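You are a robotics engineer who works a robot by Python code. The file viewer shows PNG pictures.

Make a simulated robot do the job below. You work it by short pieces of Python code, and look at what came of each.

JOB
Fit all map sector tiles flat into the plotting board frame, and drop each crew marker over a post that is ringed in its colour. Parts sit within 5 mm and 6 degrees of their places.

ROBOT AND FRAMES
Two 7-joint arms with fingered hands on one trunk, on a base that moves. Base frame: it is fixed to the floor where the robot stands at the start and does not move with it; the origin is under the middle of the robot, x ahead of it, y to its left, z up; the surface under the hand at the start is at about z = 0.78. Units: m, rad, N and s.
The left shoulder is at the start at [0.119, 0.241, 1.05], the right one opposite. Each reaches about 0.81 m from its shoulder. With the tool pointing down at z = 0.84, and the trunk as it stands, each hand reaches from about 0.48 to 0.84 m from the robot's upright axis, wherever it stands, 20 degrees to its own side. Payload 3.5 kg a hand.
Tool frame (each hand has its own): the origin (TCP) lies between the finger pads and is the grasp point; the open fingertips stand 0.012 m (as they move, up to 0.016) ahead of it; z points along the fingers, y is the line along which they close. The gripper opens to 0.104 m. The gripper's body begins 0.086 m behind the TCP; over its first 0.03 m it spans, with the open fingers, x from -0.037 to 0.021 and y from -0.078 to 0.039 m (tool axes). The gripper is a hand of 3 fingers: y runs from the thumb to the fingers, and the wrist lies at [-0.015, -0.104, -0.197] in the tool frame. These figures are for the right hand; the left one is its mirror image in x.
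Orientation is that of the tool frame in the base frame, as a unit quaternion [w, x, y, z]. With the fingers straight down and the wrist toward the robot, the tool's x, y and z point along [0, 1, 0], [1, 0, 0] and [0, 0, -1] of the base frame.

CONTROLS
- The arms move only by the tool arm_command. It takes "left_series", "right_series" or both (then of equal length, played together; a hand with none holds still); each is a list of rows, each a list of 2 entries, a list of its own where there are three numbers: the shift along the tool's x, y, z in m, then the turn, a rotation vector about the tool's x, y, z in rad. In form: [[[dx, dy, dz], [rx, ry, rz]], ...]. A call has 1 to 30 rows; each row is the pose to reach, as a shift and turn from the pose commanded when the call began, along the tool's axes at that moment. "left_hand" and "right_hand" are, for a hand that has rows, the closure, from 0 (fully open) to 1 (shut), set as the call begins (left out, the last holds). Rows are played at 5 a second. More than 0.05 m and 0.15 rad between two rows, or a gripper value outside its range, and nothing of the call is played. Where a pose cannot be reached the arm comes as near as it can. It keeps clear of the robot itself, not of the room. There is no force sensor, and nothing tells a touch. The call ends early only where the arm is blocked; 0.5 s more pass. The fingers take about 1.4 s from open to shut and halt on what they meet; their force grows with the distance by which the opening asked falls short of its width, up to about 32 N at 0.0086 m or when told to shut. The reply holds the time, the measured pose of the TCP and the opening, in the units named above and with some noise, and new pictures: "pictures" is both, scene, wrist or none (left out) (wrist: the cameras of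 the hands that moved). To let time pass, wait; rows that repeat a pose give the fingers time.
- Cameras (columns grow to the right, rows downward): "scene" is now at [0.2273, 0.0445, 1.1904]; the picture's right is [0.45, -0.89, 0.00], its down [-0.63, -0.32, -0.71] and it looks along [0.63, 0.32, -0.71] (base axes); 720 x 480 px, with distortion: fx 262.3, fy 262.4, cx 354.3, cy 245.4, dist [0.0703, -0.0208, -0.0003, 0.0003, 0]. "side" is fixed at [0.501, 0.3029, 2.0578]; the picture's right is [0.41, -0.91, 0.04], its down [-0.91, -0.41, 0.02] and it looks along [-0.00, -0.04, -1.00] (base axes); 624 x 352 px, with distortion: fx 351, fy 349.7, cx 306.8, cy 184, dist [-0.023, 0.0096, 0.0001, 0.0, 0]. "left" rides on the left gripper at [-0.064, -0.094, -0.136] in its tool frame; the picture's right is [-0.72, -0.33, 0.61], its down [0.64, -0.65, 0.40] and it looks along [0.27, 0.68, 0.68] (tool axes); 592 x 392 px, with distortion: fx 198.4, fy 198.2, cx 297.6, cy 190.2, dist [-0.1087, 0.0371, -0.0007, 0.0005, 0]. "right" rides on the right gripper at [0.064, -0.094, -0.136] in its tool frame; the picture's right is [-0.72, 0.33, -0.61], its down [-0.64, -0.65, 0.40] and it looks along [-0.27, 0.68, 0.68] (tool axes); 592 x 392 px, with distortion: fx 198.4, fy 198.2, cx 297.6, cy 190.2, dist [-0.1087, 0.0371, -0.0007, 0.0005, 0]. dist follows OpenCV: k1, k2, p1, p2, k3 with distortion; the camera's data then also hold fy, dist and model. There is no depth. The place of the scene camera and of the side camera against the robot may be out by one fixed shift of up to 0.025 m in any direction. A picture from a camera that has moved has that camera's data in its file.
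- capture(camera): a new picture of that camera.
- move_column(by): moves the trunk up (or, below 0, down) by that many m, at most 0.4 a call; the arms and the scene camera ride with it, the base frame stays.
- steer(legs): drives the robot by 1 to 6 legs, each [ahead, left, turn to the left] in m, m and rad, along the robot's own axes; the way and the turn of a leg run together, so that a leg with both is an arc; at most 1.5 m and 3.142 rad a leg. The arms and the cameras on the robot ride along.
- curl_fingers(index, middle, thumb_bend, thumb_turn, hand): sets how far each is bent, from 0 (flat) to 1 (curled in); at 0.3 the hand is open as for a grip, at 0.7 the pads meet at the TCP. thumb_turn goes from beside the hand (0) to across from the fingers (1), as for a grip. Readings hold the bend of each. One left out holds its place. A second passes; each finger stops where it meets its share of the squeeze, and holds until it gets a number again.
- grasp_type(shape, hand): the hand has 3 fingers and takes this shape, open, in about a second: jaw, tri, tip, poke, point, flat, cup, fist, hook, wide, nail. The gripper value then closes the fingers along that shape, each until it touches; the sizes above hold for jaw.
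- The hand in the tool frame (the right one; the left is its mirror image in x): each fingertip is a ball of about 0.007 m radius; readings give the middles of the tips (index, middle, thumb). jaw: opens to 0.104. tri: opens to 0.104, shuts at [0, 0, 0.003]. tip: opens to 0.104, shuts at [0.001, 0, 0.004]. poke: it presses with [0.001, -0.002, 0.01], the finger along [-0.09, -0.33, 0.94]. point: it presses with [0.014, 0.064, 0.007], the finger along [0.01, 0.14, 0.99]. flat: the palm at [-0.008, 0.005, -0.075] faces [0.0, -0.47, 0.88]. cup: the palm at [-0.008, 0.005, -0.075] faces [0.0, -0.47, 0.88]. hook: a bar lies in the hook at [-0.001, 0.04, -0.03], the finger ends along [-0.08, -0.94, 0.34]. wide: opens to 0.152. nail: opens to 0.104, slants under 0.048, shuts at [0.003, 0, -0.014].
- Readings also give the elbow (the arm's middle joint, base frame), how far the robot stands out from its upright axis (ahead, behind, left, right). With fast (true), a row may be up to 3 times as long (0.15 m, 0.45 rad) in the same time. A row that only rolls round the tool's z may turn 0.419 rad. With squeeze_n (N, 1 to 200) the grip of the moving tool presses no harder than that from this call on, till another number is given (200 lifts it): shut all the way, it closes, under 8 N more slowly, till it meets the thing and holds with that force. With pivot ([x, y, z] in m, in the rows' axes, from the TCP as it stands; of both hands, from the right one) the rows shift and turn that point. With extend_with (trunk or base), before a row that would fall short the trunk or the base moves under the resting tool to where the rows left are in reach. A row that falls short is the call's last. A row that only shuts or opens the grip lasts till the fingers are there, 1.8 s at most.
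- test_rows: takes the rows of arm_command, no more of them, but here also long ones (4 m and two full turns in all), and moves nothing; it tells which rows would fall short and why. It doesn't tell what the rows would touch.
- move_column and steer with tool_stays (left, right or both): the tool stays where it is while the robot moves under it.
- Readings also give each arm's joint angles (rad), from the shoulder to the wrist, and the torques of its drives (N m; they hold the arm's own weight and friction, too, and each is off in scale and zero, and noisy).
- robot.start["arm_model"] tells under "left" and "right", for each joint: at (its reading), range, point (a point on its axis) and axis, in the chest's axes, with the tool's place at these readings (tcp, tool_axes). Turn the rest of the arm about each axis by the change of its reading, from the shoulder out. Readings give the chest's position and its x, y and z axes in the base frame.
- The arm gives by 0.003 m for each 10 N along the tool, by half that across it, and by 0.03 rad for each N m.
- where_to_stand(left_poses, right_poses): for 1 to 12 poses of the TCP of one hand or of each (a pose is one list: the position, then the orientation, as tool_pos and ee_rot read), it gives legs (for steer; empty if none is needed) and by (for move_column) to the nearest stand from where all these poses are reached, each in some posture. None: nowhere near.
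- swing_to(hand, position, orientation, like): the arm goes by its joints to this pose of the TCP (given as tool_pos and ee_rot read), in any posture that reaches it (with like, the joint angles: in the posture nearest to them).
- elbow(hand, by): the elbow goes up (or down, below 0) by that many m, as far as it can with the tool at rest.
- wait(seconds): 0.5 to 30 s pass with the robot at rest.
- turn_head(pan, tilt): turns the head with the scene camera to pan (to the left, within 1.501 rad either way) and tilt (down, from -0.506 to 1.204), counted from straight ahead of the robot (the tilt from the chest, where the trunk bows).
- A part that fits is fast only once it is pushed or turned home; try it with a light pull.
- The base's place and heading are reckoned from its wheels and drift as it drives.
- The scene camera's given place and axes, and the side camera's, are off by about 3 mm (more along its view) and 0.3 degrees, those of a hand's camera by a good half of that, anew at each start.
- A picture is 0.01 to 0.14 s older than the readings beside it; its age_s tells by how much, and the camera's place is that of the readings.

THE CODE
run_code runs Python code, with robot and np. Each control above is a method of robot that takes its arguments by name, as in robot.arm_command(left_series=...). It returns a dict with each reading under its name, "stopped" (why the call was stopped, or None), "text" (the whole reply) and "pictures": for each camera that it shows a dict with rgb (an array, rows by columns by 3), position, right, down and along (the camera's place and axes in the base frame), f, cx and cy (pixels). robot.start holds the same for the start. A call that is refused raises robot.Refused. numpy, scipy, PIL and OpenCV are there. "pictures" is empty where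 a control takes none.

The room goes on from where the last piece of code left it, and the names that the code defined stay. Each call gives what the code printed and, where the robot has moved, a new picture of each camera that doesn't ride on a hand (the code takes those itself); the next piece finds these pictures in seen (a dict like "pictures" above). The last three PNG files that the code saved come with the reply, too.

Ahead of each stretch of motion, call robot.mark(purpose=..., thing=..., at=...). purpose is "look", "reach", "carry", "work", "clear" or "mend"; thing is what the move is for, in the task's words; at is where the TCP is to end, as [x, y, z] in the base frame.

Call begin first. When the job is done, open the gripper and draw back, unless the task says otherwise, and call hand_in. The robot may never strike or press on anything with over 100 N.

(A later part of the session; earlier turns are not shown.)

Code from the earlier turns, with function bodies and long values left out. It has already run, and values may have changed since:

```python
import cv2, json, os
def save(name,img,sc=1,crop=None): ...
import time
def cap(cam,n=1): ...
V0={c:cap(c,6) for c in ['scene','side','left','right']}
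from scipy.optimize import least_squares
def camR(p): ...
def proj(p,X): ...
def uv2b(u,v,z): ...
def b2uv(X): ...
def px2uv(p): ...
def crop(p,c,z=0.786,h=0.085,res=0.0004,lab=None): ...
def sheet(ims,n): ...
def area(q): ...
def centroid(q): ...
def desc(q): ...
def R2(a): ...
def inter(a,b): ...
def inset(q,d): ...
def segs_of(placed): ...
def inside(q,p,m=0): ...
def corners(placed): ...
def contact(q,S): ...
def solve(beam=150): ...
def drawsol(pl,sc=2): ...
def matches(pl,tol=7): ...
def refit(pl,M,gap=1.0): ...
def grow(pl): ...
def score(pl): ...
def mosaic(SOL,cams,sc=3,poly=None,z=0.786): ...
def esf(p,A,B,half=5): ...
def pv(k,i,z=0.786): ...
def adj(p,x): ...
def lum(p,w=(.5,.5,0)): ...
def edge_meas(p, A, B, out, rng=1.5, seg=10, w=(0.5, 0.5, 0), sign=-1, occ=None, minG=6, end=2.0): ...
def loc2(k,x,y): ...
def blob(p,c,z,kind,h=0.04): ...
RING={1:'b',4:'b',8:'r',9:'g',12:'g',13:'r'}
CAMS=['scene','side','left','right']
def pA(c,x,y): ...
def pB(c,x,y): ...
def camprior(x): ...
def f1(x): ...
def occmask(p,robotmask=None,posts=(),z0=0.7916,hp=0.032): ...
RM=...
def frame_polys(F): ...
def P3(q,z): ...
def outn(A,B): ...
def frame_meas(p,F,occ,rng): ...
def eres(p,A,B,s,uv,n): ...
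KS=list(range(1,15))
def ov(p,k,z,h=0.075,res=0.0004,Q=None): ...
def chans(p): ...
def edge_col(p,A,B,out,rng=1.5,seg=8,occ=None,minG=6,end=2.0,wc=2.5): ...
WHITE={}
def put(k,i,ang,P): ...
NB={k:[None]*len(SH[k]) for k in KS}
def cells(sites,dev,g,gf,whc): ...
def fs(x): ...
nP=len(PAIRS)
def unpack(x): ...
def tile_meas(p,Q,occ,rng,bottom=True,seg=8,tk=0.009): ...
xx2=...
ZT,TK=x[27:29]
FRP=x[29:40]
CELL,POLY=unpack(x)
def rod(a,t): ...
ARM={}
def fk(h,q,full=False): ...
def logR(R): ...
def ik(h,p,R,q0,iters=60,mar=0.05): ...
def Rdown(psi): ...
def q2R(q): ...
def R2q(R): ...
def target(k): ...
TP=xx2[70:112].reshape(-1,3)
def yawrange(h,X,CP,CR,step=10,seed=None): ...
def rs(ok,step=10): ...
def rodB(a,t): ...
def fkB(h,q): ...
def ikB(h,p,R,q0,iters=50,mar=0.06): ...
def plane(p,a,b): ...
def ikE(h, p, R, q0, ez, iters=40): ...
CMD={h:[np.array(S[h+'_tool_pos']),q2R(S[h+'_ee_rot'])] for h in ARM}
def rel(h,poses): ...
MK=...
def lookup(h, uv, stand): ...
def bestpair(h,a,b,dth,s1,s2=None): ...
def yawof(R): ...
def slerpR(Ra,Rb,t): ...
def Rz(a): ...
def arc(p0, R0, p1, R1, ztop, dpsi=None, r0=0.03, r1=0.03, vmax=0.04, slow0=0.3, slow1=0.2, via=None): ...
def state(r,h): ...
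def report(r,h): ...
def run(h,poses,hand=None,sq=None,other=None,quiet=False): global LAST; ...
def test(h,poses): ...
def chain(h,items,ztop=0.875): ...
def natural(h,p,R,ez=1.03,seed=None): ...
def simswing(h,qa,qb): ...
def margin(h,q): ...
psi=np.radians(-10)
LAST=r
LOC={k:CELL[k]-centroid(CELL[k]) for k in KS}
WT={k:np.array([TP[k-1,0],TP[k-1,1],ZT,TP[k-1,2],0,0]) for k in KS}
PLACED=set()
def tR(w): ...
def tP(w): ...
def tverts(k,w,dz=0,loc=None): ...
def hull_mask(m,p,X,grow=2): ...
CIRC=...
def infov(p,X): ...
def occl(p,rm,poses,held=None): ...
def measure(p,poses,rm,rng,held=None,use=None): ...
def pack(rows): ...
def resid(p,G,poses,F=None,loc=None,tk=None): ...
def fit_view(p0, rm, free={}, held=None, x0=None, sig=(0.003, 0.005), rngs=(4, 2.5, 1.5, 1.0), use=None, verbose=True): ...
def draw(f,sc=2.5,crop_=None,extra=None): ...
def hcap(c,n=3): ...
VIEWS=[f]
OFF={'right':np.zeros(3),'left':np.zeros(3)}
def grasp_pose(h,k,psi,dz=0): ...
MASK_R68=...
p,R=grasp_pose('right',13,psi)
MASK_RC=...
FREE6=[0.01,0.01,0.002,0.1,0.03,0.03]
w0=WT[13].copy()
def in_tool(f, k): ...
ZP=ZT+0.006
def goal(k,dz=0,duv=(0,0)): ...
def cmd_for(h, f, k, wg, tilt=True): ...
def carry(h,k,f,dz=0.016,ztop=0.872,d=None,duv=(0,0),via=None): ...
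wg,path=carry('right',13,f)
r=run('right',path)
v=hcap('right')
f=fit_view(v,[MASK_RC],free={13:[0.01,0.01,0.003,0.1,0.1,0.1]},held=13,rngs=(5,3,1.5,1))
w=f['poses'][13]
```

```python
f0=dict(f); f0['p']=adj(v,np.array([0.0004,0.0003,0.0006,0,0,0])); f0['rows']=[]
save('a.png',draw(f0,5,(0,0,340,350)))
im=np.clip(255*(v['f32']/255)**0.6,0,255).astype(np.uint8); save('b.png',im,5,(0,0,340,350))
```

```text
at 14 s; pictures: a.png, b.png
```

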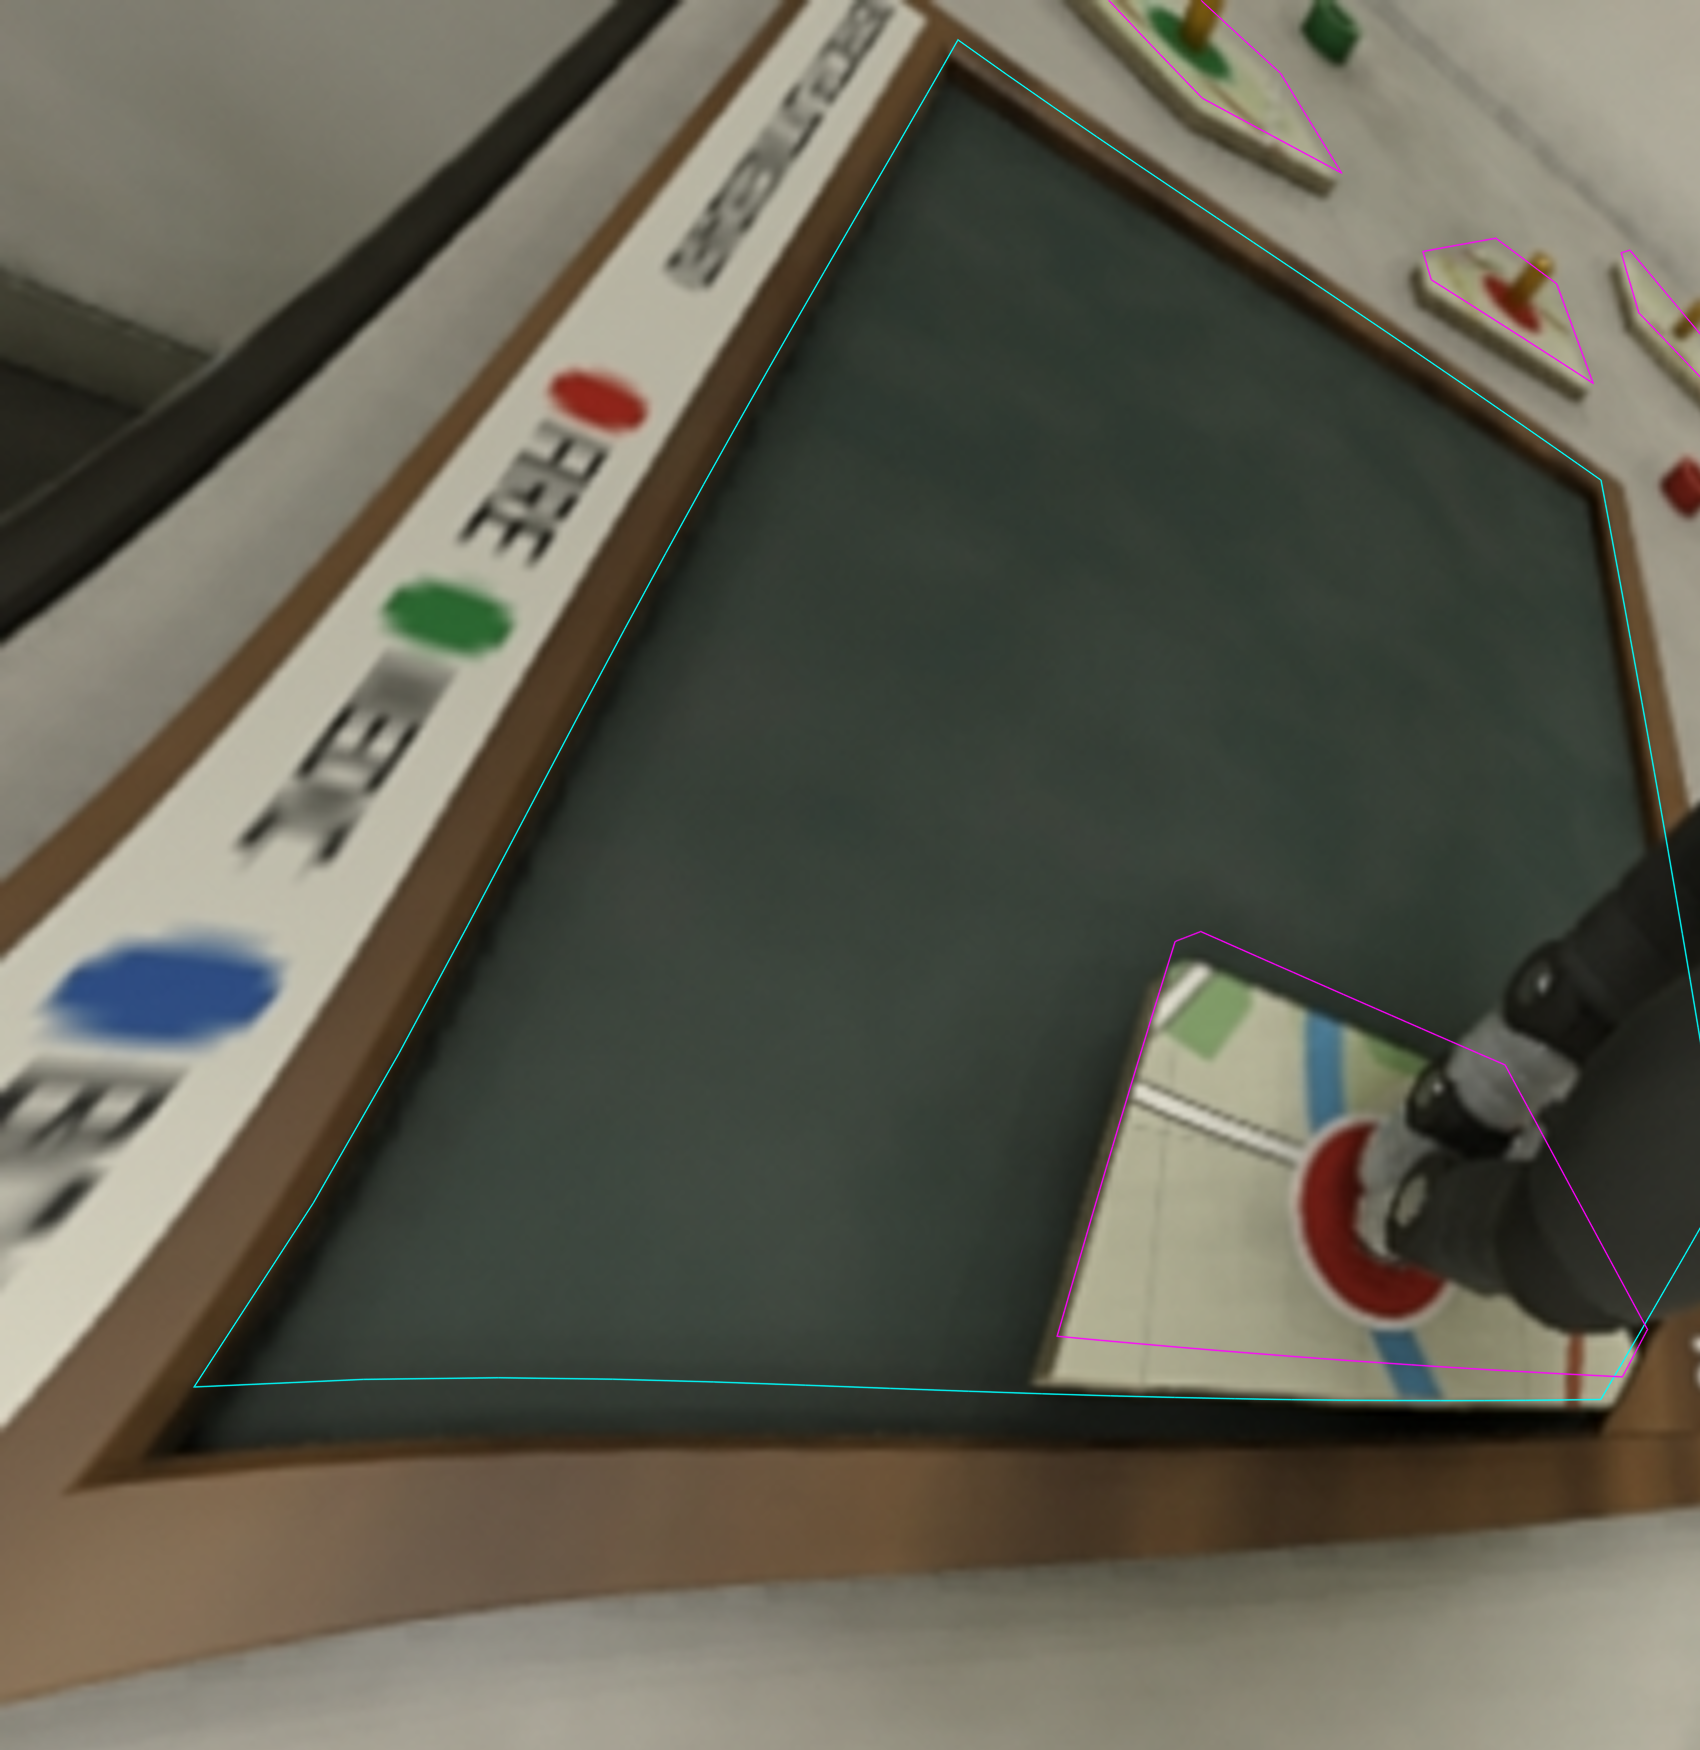

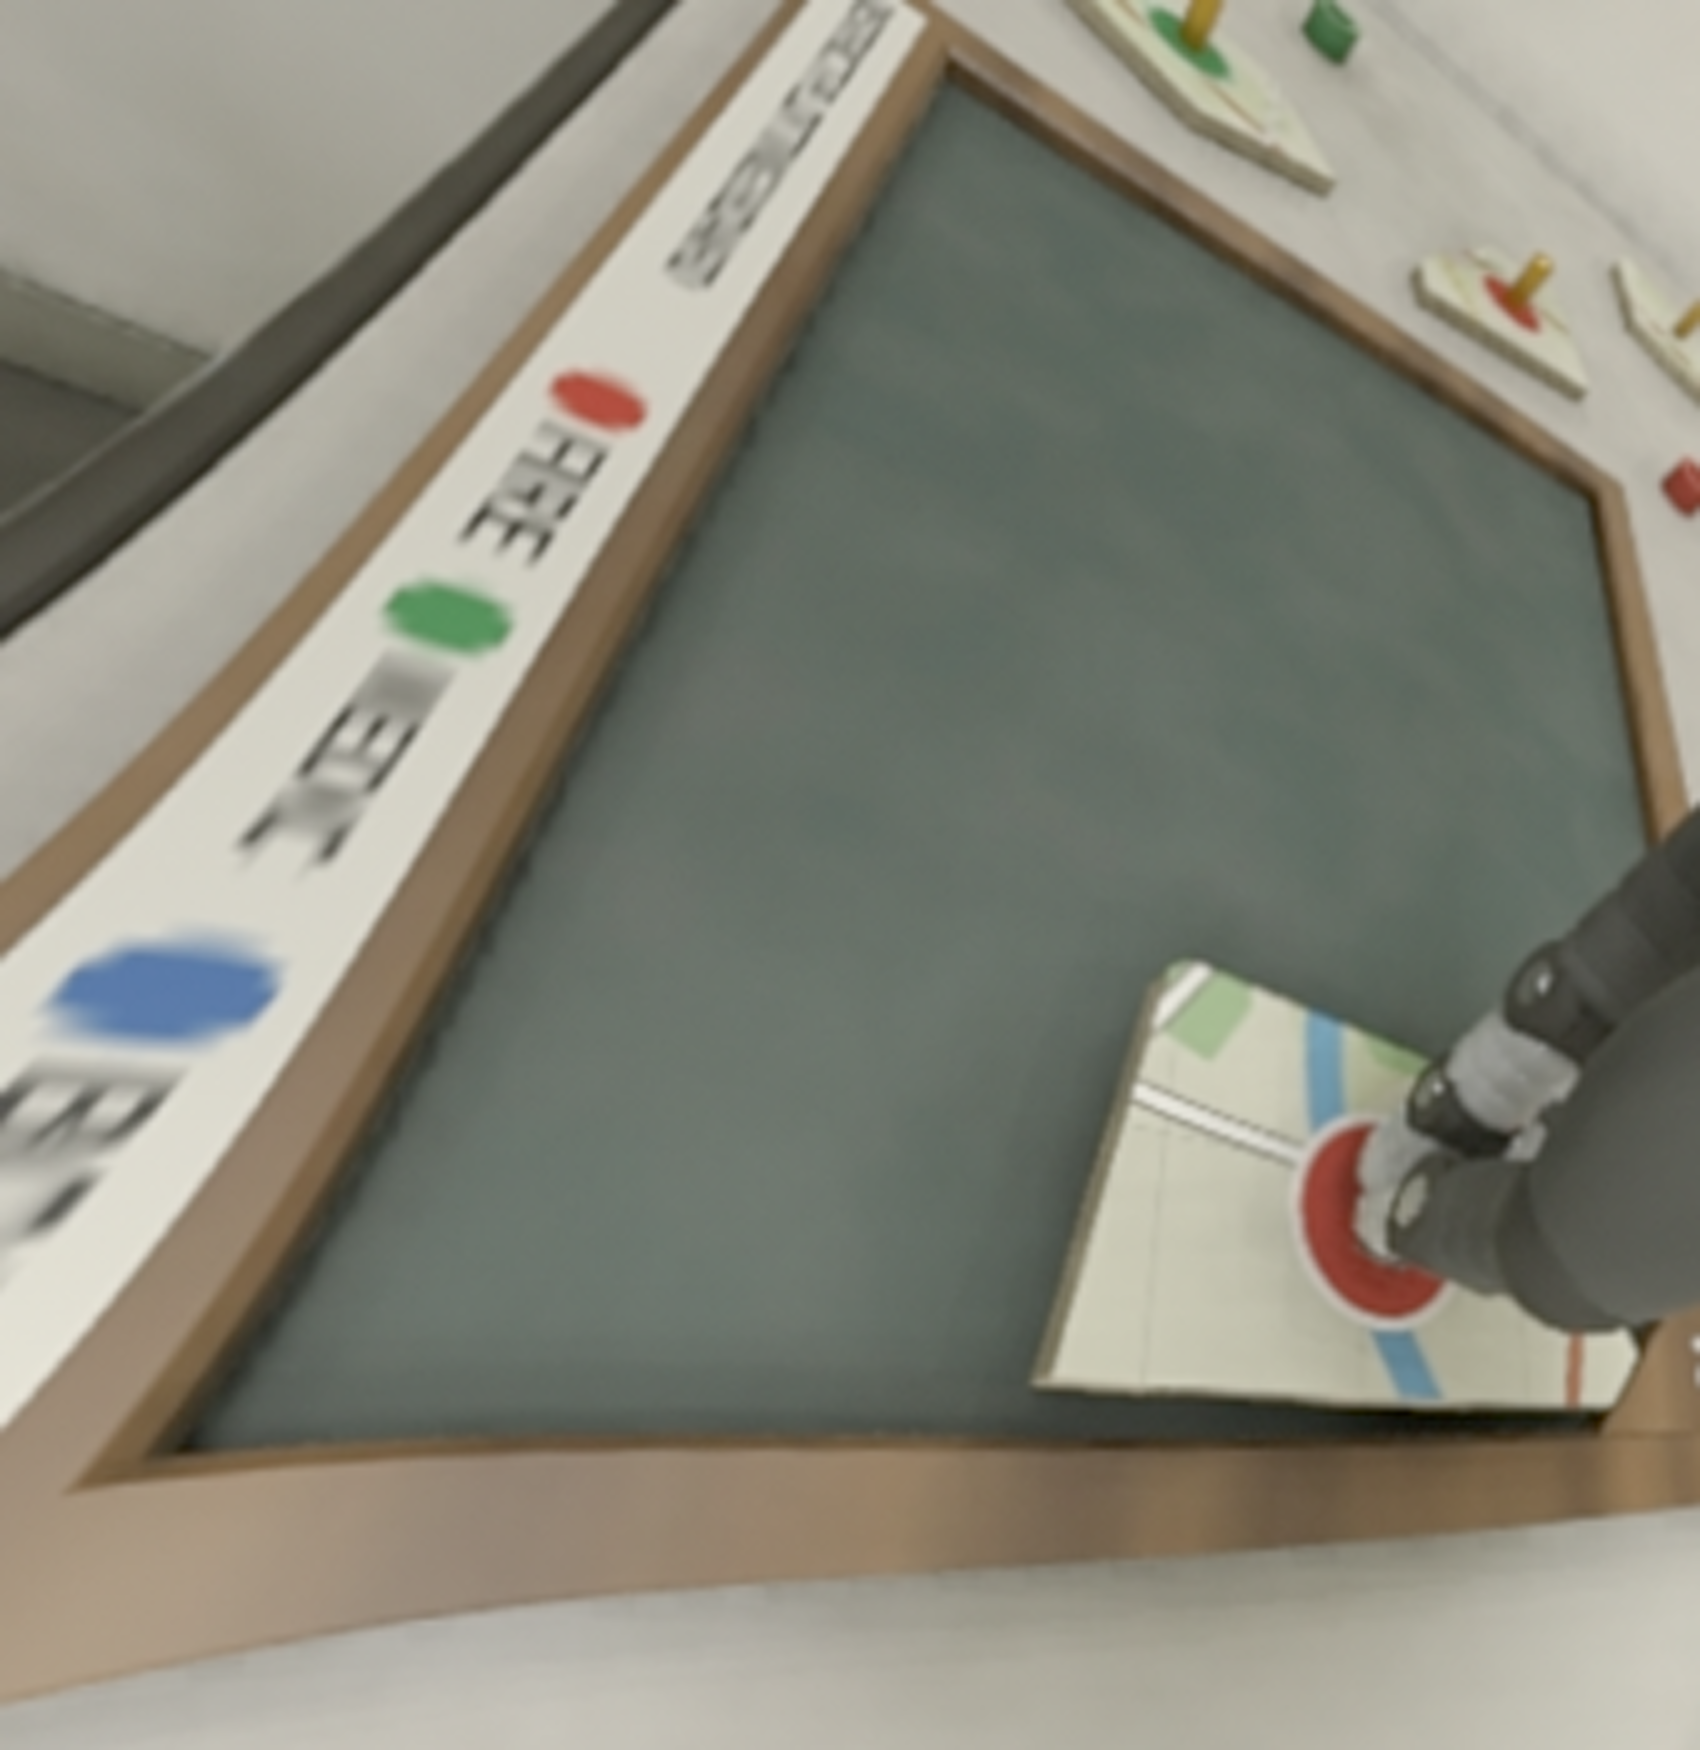

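```python
# frame: 0 u,1 v,2 ang,3 W,4 H,5 CH,6 z wall top,7-10 borders,11 z top,12-15 label (left,right,front,back)
FRP=np.r_[FRP[:11],FRP[6]+0.001,-0.0065,0.3655,-0.0275,-0.0072]
def frame3(F):
    inn,out=frame_polys(F); lab=np.array([[F[12],F[14]],[F[13],F[14]],[F[13],F[15]],[F[12],F[15]]])@R2(F[2]).T+F[:2]
    return {'fi':P3(inn,F[6]),'fo':P3(out,F[11]),'fl':P3(lab,F[11])}
ODO=np.zeros(3)   # world = Rz(ODO[2]) * reading + ODO[:2]
def capsule(m,p,A,B,r):
    for X in np.linspace(A,B,max(2,int(np.linalg.norm(B-A)/0.012))):
        c=camR(p)@(X-p['position'])
        if c[2]<0.05 or np.hypot(c[0],c[1])>2.2*c[2]: continue
        d=(X-p['position']); d/=np.linalg.norm(d); a=np.cross(d,[0.3,0.1,1.]); a/=np.linalg.norm(a); b=np.cross(d,a)
        Y=X+r*(CIRC[:,:1]*a+CIRC[:,1:2]*b)
        if ((Y-p['position'])@p['along']).min()<0.02: continue
        cc=(Y-p['position'])@camR(p).T
        if (np.hypot(cc[:,0],cc[:,1])>2.3*cc[:,2]).any(): continue
        cv2.fillConvexPoly(m,np.clip(proj(p,Y),-3000,3000).round().astype(np.int32),1)
def robotmask(p,st,skip=None):
    m=np.zeros(p['rgb'].shape[:2],np.uint8); cp=np.array(st['chest position']); cr=np.array(st['chest axes']).T
    Wd=lambda X:Rz(ODO[2])@X+np.r_[ODO[:2],0]
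    for h in ARM:
        if h==skip: continue
        _,_,ps,_=fk(h,np.array(st[h+'_joint angles']),True); ps=[Wd(cp+cr@x) for x in ps]; pt,Rt=state(st,h); sx=1 if h=='right' else -1
        T=lambda x,y,z:Wd(pt+Rt@np.array([sx*x,y,z])); tips=np.array(st[h+'_fingertips'])*[sx,1,1]
        capsule(m,p,ps[1],ps[3],0.065); capsule(m,p,ps[3],ps[5],0.06); capsule(m,p,ps[5],T(-0.012,-0.05,-0.125),0.056); capsule(m,p,T(-0.008,-0.04,-0.115),T(-0.003,0.022,-0.075),0.033)
        capsule(m,p,T(0,-0.085,-0.17),T(0.075,-0.1,-0.15),0.028)
        for t_ in tips[:2]: capsule(m,p,T(t_[0],0.03,-0.07),T(t_[0],0.02+0.75*t_[1],-0.028),0.016); capsule(m,p,T(t_[0],0.02+0.75*t_[1],-0.028),T(*t_),0.0135)
        t_=tips[2]; capsule(m,p,T(0,-0.02,-0.085),T(0,-0.022+0.55*t_[1],-0.04),0.022); capsule(m,p,T(0,-0.022+0.55*t_[1],-0.04),T(*t_),0.015)
    return m
def occl(p,rm,poses,held=None):
    m=np.zeros(p['rgb'].shape[:2],np.uint8)
    for k,w in poses.items():
        X=np.vstack([CIRC*0.006,CIRC*0.006+[0,0,0.026]])@tR(w).T+tP(w); hull_mask(m,p,X)
    for c in MK.values(): hull_mask(m,p,np.vstack([CIRC*0.014,CIRC*0.014+[0,0,0.019]])+uv2b(c[0],c[1],ZT-TK if len(c)==2 else c[2]))
    for poly in rm or []: cv2.fillPoly(m,[np.array(poly,np.int32)],1)
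    if 'st' in p: m|=robotmask(p,p['st'],p['cam'])
    m2=m.copy()
    if held: hull_mask(m2,p,np.vstack([tverts(held,poses[held]),tverts(held,poses[held],-TK)]),3)
    return m,m2
def hcap(c,n=3):
    p=cap(c,n); p['white']=WHITE[c]; p['cam']=c; p['st']={k:v for k,v in LAST.items() if k!='pictures'}
    if c in ARM: p['tool']=state(LAST,c)
    if c!='side':
        R=Rz(ODO[2]); t=np.r_[ODO[:2],0]; p['position']=R@p['position']+t
        for k in ('right','down','along'): p[k]=R@p[k]
        if c in ARM: p['tool']=(R@p['tool'][0]+t,R@p['tool'][1])
    return p
def measure(p,poses,rm,rng,held=None,use=None,placed=None):
    placed=PLACED if placed is None else placed
    m,m2=occl(p,rm,poses,held); rows=[]; F3=frame3(FRP); scl=p['cam'] in ARM
    pe={i:[np.linspace(tverts(k,poses[k])[e],tverts(k,poses[k])[(e+1)%len(NB[k])],16)[:,:2] for k in placed for e in range(len(NB[k])) if NB[k][e]==-1-i] for i in range(5)}
    for typ,Q in F3.items():
        for i in range(len(Q)):
            A,B=Q[i],Q[(i+1)%len(Q)]; o=outn(A,B)*(-1 if typ=='fi' else 1); n=max(1,int(np.linalg.norm(B-A)/0.04))
            for j in range(n):
                a,b=A+(B-A)*j/n,A+(B-A)*(j+1)/n
                if not infov(p,np.array([a,b])).all(): continue
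                if typ=='fi':
                    if any(np.min(np.linalg.norm(E[:,None]-np.linspace(a,b,6)[None,:,:2],axis=-1))<0.008 for E in pe[i]): continue
                    vis=(p['position']-A)@o>0.05*(p['position'][2]-FRP[6])
                    ms=edge_meas(p,a,b,o,rng,seg=16,w=(1,0,0) if vis else (1.5,-1.5,0),occ=m2,minG=3,end=1)
                    ms=[x[:3]+(x[3]*0.4,)+x[4:] for x in ms]
                elif typ=='fl': ms=edge_meas(p,a,b,o,rng,seg=16,w=(0,.5,.5),occ=m2,end=2) if p['cam']!='side' else []
                elif (p['position']-A)@o<0: ms=edge_meas(p,a,b,o,rng,seg=16,w=(0,.5,.5),sign=1,occ=m2,end=1)
                else: ms=[]
                for x in ms: rows.append((0,typ,i,(j+x[0])/n)+x[1:])
    for k,w in poses.items():
        if use is not None and k not in use: continue
        Q=tverts(k,w)
        if not infov(p,Q).all(): continue
        if scl and (p['position'][2]-w[2])<0.33*np.linalg.norm(tP(w)-p['position']): continue
        mm=m if k==held else m2
        for x in tile_meas(p,Q,mm,rng,bottom=(k not in placed and k!=held),tk=TK):
            if (k,x[1]) in ((12,0),(13,3)) and np.linalg.norm(poses[13][:2]-poses[12][:2])<0.078: continue
            rows.append((k,)+x)
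        if k in RING:
            Q=(RC*RRAD)@tR(w).T+tP(w)
            for i in range(len(Q)):
                A,B=Q[i],Q[(i+1)%len(Q)]
                for x in edge_meas(p,A,B,outn(A,B),rng,seg=30,w={'r':(0,.6,.4),'g':(.5,.2,.3),'b':(.5,.5,0)}[RING[k]],sign=1,occ=mm,end=0.2,minG=10): rows.append((k,'r',i)+x[:3]+(x[3]*0.3,)+x[4:])
    return rows
RC=np.stack([np.cos(np.arange(14)*np.pi/7),np.sin(np.arange(14)*np.pi/7),np.zeros(14)],1); RRAD=0.0177
BIAS={'scene':0.,'side':0.,'left':0.,'right':0.}
def resid(p,G,poses,F=None,loc=None,tk=None,rr=None,bias=None):
    F3=frame3(FRP if F is None else F); tk=TK if tk is None else tk; X=[];U=[];N=[];Sg=[];Bs=[]; bias=BIAS[p['cam']] if bias is None else bias
    for (k,typ),(i,s,uv,n,sg) in G.items():
        Q=F3[typ] if k==0 else (RC*(rr or RRAD))@tR(poses[k]).T+tP(poses[k]) if typ=='r' else tverts(k,poses[k],0 if typ=='t' else -tk,loc)
        A=Q[i];B=Q[(i+1)%len(Q)]; X.append(A+(B-A)*s[:,None]); U.append(uv);N.append(n);Sg.append(sg); Bs.append(np.full(len(s),{'t':bias,'fl':bias,'fo':-bias,'r':-bias,'b':-bias}.get(typ,0)))
    if not X: return np.zeros(0)
    return (((proj(p,np.vstack(X))-np.vstack(U))*np.vstack(N)).sum(1)+np.concatenate(Bs))/np.concatenate(Sg)
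INST={k:(k,0) for k in KS}; CAMX={'scene':xx2[:6].copy(),'side':xx2[6:12].copy(),'left':np.zeros(6),'right':np.zeros(6)}
def fit_multi(ps,rms,free={},held=None,rngs=(4,2.5,1.5,1.0),use=None,verbose=True,x0=None,sig=(0.004,0.005),prior=None):
    nv=len(ps); fk_=list(free); x=np.r_[np.concatenate([CAMX[p['cam']] if (x0 is None or x0[i] is None) else x0[i] for i,p in enumerate(ps)]),np.zeros(6*len(fk_))]; xp=x.copy()
    sg=np.r_[np.concatenate([[0.0002]*3+[0.0002]*3 if p['cam']=='side' else [sig[0]]*3+[sig[1]]*3 for p in ps]),np.concatenate([free[k] for k in fk_]) if fk_ else []]
    def poses(x): d=dict(WT); d.update({k:WT[k]+x[6*nv+6*i:6*nv+6*i+6] for i,k in enumerate(fk_)}); return d
    for rng in rngs:
        R_=[measure(adj(p,x[6*i:6*i+6]),poses(x),rms[i],rng if p['cam'] in ARM else max(1.0,rng*0.6),held,use) for i,p in enumerate(ps)]; Gs=[pack(r) for r in R_]
        def fun(x):
            po=poses(x); return np.concatenate([resid(adj(p,x[6*i:6*i+6]),Gs[i],po) for i,p in enumerate(ps)]+[(x-xp)/sg]+([prior(x,po)] if prior else []))
        s=least_squares(fun,x,loss='soft_l1',x_scale=np.minimum(sg,0.003),max_nfev=25); x=s.x
    sd=np.sqrt(np.diag(np.linalg.inv(s.jac.T@s.jac))); out=[];o=0
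    for i,p in enumerate(ps):
        if verbose: print(p['cam'],'n',len(R_[i]),'held',sum(r[0]==held for r in R_[i]),'med',round(np.median(np.abs(s.fun[o:o+len(R_[i])])),2),'cam mm',(x[6*i:6*i+3]*1000).round(1),'deg',np.degrees(x[6*i+3:6*i+6]).round(2))
        o+=len(R_[i]); out.append(dict(p0=p,p=adj(p,x[6*i:6*i+6]),x=x[6*i:6*i+6],poses=poses(x),rows=R_[i],G=Gs[i],rm=rms[i],held=held,sd=sd[6*nv:],inst=dict(INST),placed=set(PLACED)))
    return out
OLD=VIEWS; VIEWS=[]
W0={k:np.array([TP[k-1,0],TP[k-1,1],ZT,TP[k-1,2],0,0]) for k in KS}
for i,c in enumerate(CAMS):
    V0[c]['cam']=c; VIEWS.append(dict(p0=V0[c],x=xx2[6*i:6*i+6].copy(),poses=dict(W0),rm=RM[c],held=None,inst=dict(INST),placed=set()))
for o in OLD[:3]: VIEWS.append(dict(p0=o['p0'],x=o['x'],poses=dict(W0),rm=o['rm'],held=None,inst=dict(INST),placed=set()))
INST[13]=(13,1); o=OLD[3]; VIEWS.append(dict(p0=o['p0'],x=o['x'],poses=dict(o['poses']),rm=o['rm'],held=13,inst=dict(INST),placed=set()))
INST[13]=(13,2); WT[13]=f['poses'][13].copy(); WT[13][4:]=0
v=hcap('right'); vs=hcap('scene')
ff=fit_multi([v,vs],[[MASK_RC],None],free={13:[0.01,0.01,0.003,0.1,0.1,0.1]},held=13,x0=[f['x'],None]); w=ff[0]['poses'][13]
print('off goal mm',(w-wg)[:3]*1000,'deg',np.degrees((w-wg)[3:]),ff[0]['sd'])
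save('a.png',draw(ff[0])); im=draw(ff[1],2); m=cv2.resize(robotmask(ff[1]['p'],vs['st']),None,fx=2,fy=2); im[m>0]=im[m>0]*0.7+np.array([70,0,0]); save('b.png',im); save('c.png',draw(ff[1],10,(370,215,470,310)))
```

```text
right n 150 held 28 med 0.62 cam mm [-1.1  5.8  1.6] deg [ 0.17  0.08 -0.02]
scene n 330 held 16 med 0.76 cam mm [-5.7 -4.5  2.5] deg [ 0.29 -0.11 -0.01]
off goal mm [-5.9979 -2.0403 -4.2722] deg [-1.0723 -4.8075 -1.7405] [0.0001 0.0001 0.0002 0.0012 0.0028 0.0054]
at 14 s; pictures: a.png, b.png, c.png
```

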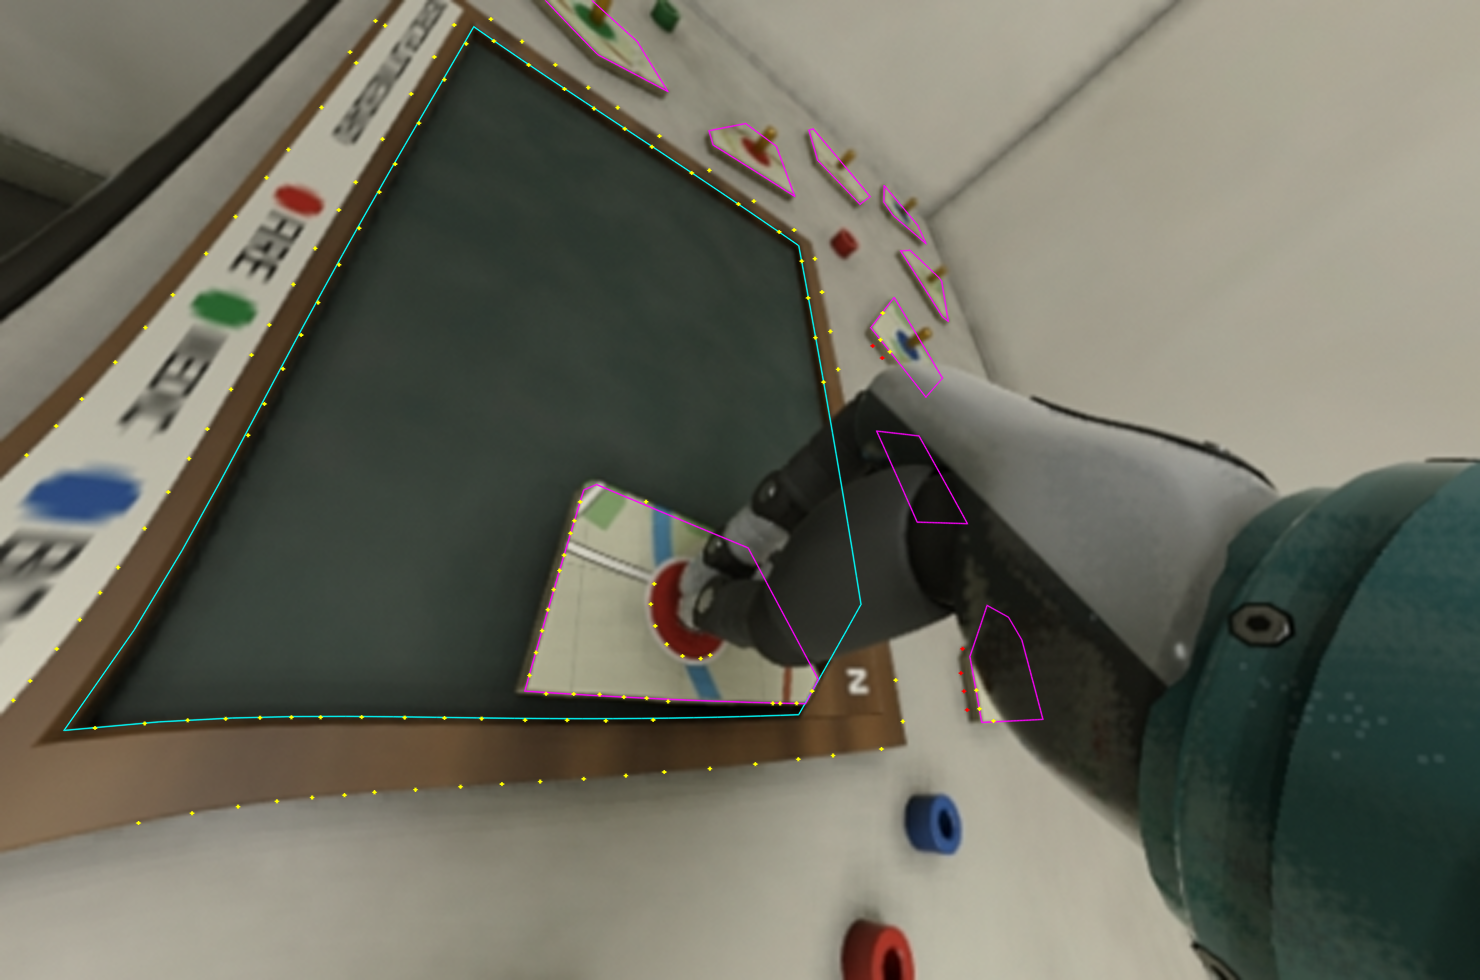

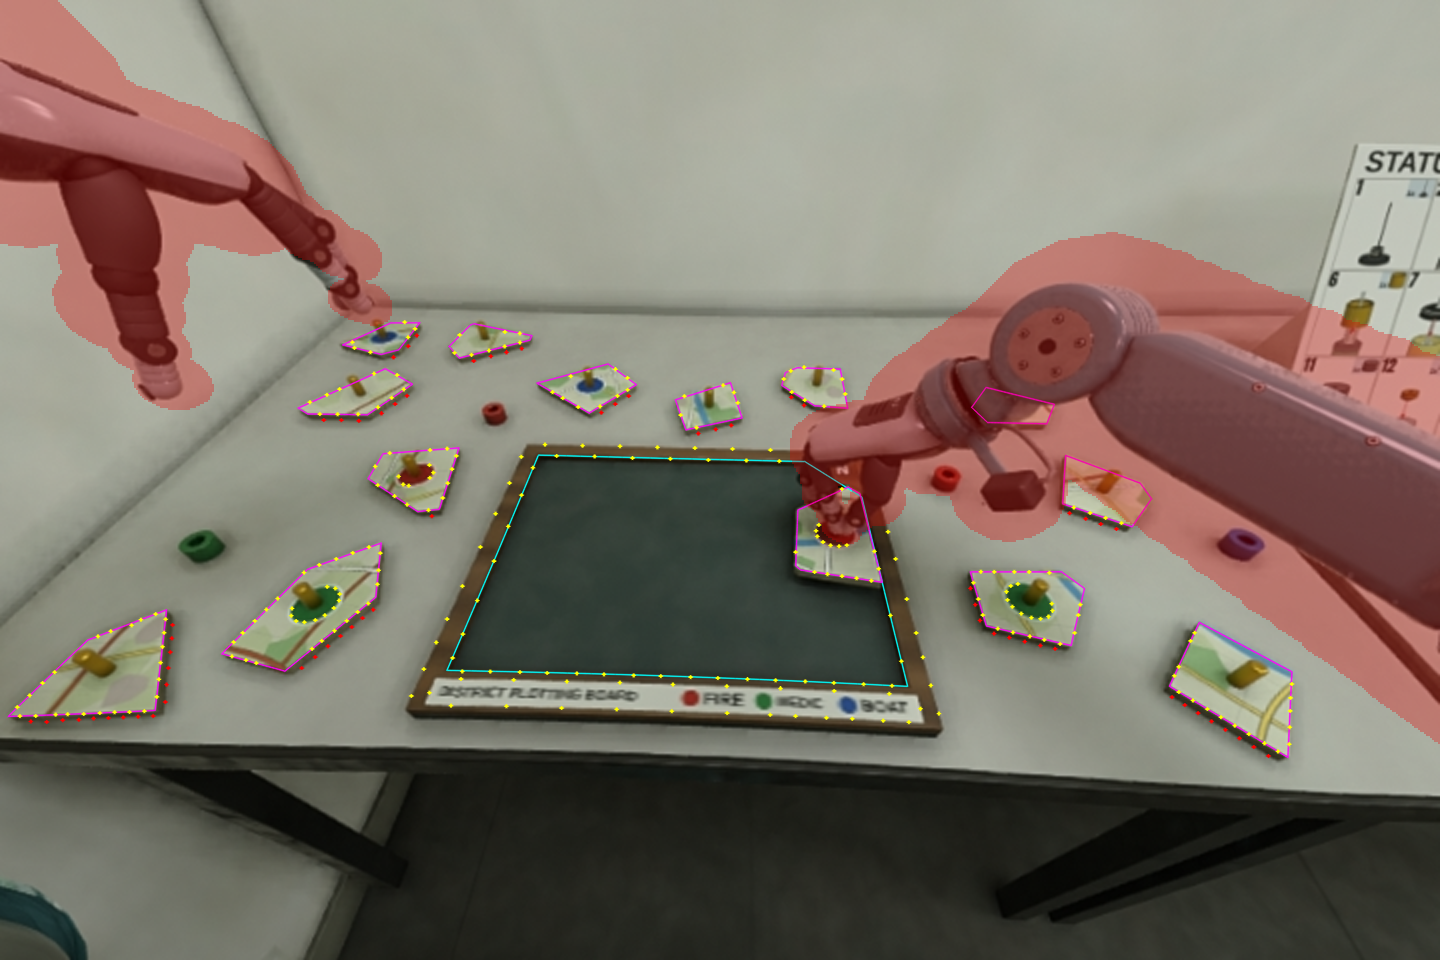

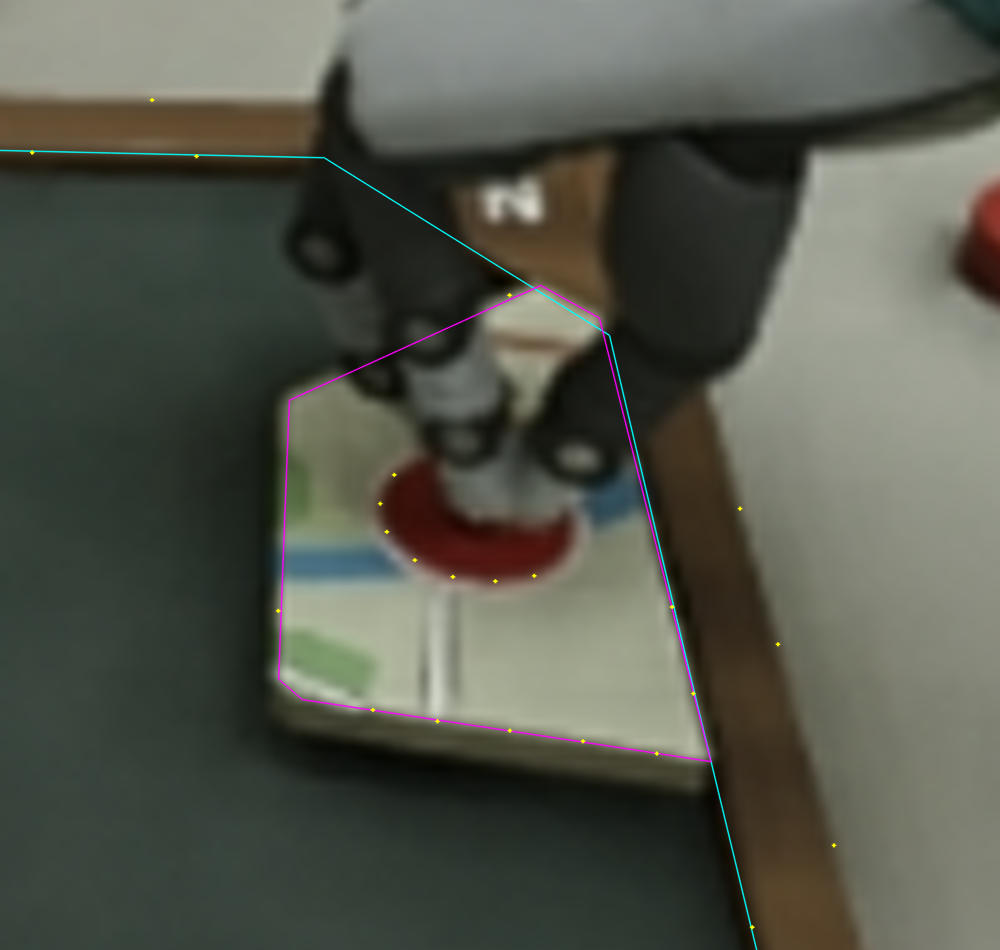

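```python
VIEWS+=ff
SITES=xx2[40:68].reshape(-1,2).copy(); SITES0=SITES.copy(); GAP=np.array([0.002,0.0005]); DEV=np.zeros((nP,2))
KIND={}   # instance -> 'held' (6 dof), 'placed', else on the table
KIND[(13,1)]='table'; KIND[(13,2)]='held'
def setshapes():
    global CELL,LOC
    CELL=cells(SITES,DEV,GAP[0],GAP[1],FRP[3:6]); LOC={k:CELL[k]-centroid(CELL[k]) for k in KS}
def global_ba(views,rngs=(1.5,1.0),sdev=0.00005,nfev=8):
    global FRP,SITES,GAP,DEV,ZT,TK,ZP,RRAD
    for rng in rngs:
        for vw in views:
            vw['rows']=measure(adj(vw['p0'],vw['x']),vw['poses'],vw['rm'],rng,vw['held'],placed=vw['placed'],use=vw.get('use')); vw['G']=pack(vw['rows'])
        inst={}
        for vw in views:
            for (k,typ) in vw['G']:
                if k: inst.setdefault(vw['inst'][k],vw['poses'][k])
        I={};o=0
        def blk(n,m): nonlocal o; I[n]=slice(o,o+m); o+=m
        blk('F',16);blk('S',28);blk('g',2);blk('z',4);blk('b',4);blk('D',2*nP); ng=o
        for i in range(len(views)): blk(i,6)
        for key in inst: blk(key,6)
        x0=np.zeros(o); x0[I['F']]=FRP; x0[I['S']]=SITES.ravel(); x0[I['g']]=GAP; x0[I['z']]=[ZT,TK,ZP,RRAD]; x0[I['b']]=[BIAS[c]*0.001 for c in CAMS]; x0[I['D']]=DEV.ravel()
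        mu=x0.copy(); sg=np.full(o,0.02); sg[I['b']]=0.00015; mu[I['b']]=0; sg[I['D']]=sdev; mu[I['D']]=0; sg[I['z']]=0.002
        mu[3:6]=[0.36,0.26,0.055]; sg[3:6]=[0.0002,0.0005,0.001]
        for i,vw in enumerate(views):
            x0[I[i]]=vw['x']; c=vw['p0']['cam']; mu[I[i]]=vw.get('xp',xx2[6*CAMS.index(c):6*CAMS.index(c)+6] if c not in ARM else 0); sg[I[i]]=[0.004]*3+[0.006]*3
        for key,w in inst.items(): x0[I[key]]=w; mu[I[key]]=w; sg[I[key]]=[0.01,0.01,0.005,0.1,0.1,0.1]
        def getw(x,key):
            w=x[I[key]].copy(); kd=KIND.get(key,'table')
            if kd!='held': w[2]=x[I['z']][0 if kd=='table' else 2]; w[4:]=0
            return w
        def shapes(x):
            c=cells(x[I['S']].reshape(-1,2),x[I['D']].reshape(-1,2),*x[I['g']],x[3:6]); return {k:c[k]-centroid(c[k]) for k in KS}
        def rv(x,i,loc):
            vw=views[i]; po={k:getw(x,vw['inst'][k]) for k in {kk for kk,_ in vw['G'] if kk}}
            return resid(adj(vw['p0'],x[I[i]]),vw['G'],po,x[I['F']],loc,x[I['z']][1],x[I['z']][3],x[I['b']][CAMS.index(vw['p0']['cam'])]*1000)
        x=x0.copy()
        for it in range(nfev):
            loc=shapes(x); r0=[rv(x,i,loc) for i in range(len(views))]; Hm=np.diag(1/sg**2); b=(x-mu)/sg**2; e=1e-6
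            gl=[j for j in range(ng) if sdev>0.0001 or not(I['D'].start<=j<I['D'].stop)]; locs={}
            for j in gl:
                xe=x.copy(); xe[j]+=e; locs[j]=(xe,shapes(xe) if (3<=j<6 or I['S'].start<=j<I['g'].stop or j>=I['D'].start) else loc)
            for i,vw in enumerate(views):
                cols=[];Js=[]
                for j in gl: cols.append(j); Js.append((rv(locs[j][0],i,locs[j][1])-r0[i])/e)
                for j in range(I[i].start,I[i].stop): xe=x.copy(); xe[j]+=e; cols.append(j); Js.append((rv(xe,i,loc)-r0[i])/e)
                own=np.concatenate([np.full(len(g[0]),k) for (k,_),g in vw['G'].items()]); ks=sorted(set(own)-{0})
                for d in range(6):
                    xe=x.copy()
                    for k in ks: xe[I[vw['inst'][k]].start+d]+=e
                    dj=(rv(xe,i,loc)-r0[i])/e
                    for k in ks: cols.append(I[vw['inst'][k]].start+d); Js.append(dj*(own==k))
                J=np.array(Js).T; wgt=1/(1+(r0[i]/1.5)**2); cols=np.array(cols)
                Hm[np.ix_(cols,cols)]+=J.T@(J*wgt[:,None]); b[cols]+=J.T@(wgt*r0[i])
            dx=-np.linalg.solve(Hm,b); x+=dx
            if np.abs(dx[:ng]).max()<3e-5: break
        FRP=x[I['F']].copy(); SITES=x[I['S']].reshape(-1,2).copy(); GAP=x[I['g']].copy(); DEV=x[I['D']].reshape(-1,2).copy(); ZT,TK,ZP,RRAD=x[I['z']]
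        for j,c in enumerate(CAMS): BIAS[c]=x[I['b']][j]*1000
        setshapes()
        for i,vw in enumerate(views):
            vw['x']=x[I[i]].copy(); vw['p']=adj(vw['p0'],vw['x'])
            for k in KS:
                if vw['inst'][k] in inst: vw['poses'][k]=getw(x,vw['inst'][k])
        for k in KS:
            if INST[k] in inst: WT[k]=getw(x,INST[k])
        cov=np.linalg.inv(Hm)
        print('med',[round(float(np.median(np.abs(r))),2) for r in r0],'\nF',FRP,'gap',GAP*1000,np.sqrt(np.diag(cov)[I['g']])*1000,'z',x[I['z']],'bias',x[I['b']]*1000)
    print('inset mm',(area(frame_polys(FRP)[0])-sum(area(c) for c in CELL.values()))/sum(np.linalg.norm(np.roll(q,-1,0)-q,axis=1).sum() for q in CELL.values())*1000)
GAP=xx2[68:70].copy(); t=time.time(); global_ba(VIEWS,(2,1.5,1.0)); print(time.time()-t)
for vw in VIEWS: print(vw['p0']['cam'],(vw['x'][:3]*1000).round(1),np.degrees(vw['x'][3:]).round(2))
w=WT[13]; wg=goal(13,0.016); print('off goal mm',(w-wg)[:3]*1000,'deg',np.degrees((w-wg)[3:]))
save('a.png',draw(VIEWS[-2],6,(190,140,400,310))); save('b.png',draw(VIEWS[-1],10,(370,215,470,310))); save('c.png',draw(VIEWS[6],6,(190,130,400,310)))
```

```text
med [0.59, 0.74, 0.39, 0.71, 0.36, 0.48, 0.55, 0.47, 0.41, 0.53] 
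F [-0.1618  0.4104  0.002   0.3599  0.2605  0.0542  0.7967  0.0178  0.0175  0.0318  0.0177  0.7984 -0.0048  0.3645 -0.0277 -0.0076] gap [2.1578 0.2741] [0.2139 0.2803] z [0.7911 0.0095 0.7974 0.0187] bias [ 0.1009 -0.0793  0.1133  0.1236]
med [0.56, 0.69, 0.4, 0.68, 0.35, 0.48, 0.55, 0.46, 0.42, 0.57] 
F [-0.1617  0.4105  0.0019  0.36    0.2605  0.0542  0.7966  0.0178  0.0175  0.0318  0.0177  0.7984 -0.0048  0.3645 -0.0277 -0.0076] gap [2.1018 0.3944] [0.2134 0.2775] z [0.7911 0.0095 0.7974 0.0187] bias [ 0.1097 -0.0732  0.1275  0.1335]
med [0.55, 0.66, 0.38, 0.67, 0.34, 0.47, 0.55, 0.44, 0.39, 0.57] 
F [-0.1617  0.4105  0.0019  0.36    0.2605  0.0542  0.7966  0.0178  0.0175  0.0318  0.0177  0.7984 -0.0048  0.3645 -0.0277 -0.0076] gap [2.0275 0.4812] [0.2128 0.277 ] z [0.7911 0.0095 0.7974 0.0187] bias [ 0.1127 -0.0675  0.1334  0.1386]
inset mm 0.8785220861030877
20.550024032592773
scene [-6.  -5.   1.7] [ 0.31 -0.2  -0.03]
side [-15.7  -7.7   3.3] [-0.21 -0.38  0.02]
left [-0.6  0.  -1.9] [-0.01 -0.05 -0.02]
right [ 2.6 -1.9  0.6] [ 0.09 -0.22  0.03]
right [ 0.4 -0.8  0.7] [-0.16 -0.18 -0.03]
scene [-6.  -4.9  1.7] [ 0.31 -0.21 -0.03]
right [1.8 0.  1.2] [-0.1  -0.23 -0.09]
right [ 1.2 -0.   0.7] [-0.15 -0.23 -0.09]
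right [-1.2  5.6  1. ] [ 0.16 -0.05  0.  ]
scene [-5.7 -4.9  1.6] [ 0.31 -0.19 -0.03]
off goal mm [-5.3468 -3.3641 -3.2741] deg [-0.7259 -4.6728 -0.9657]
at 14 s; pictures: a.png, b.png, c.png
```

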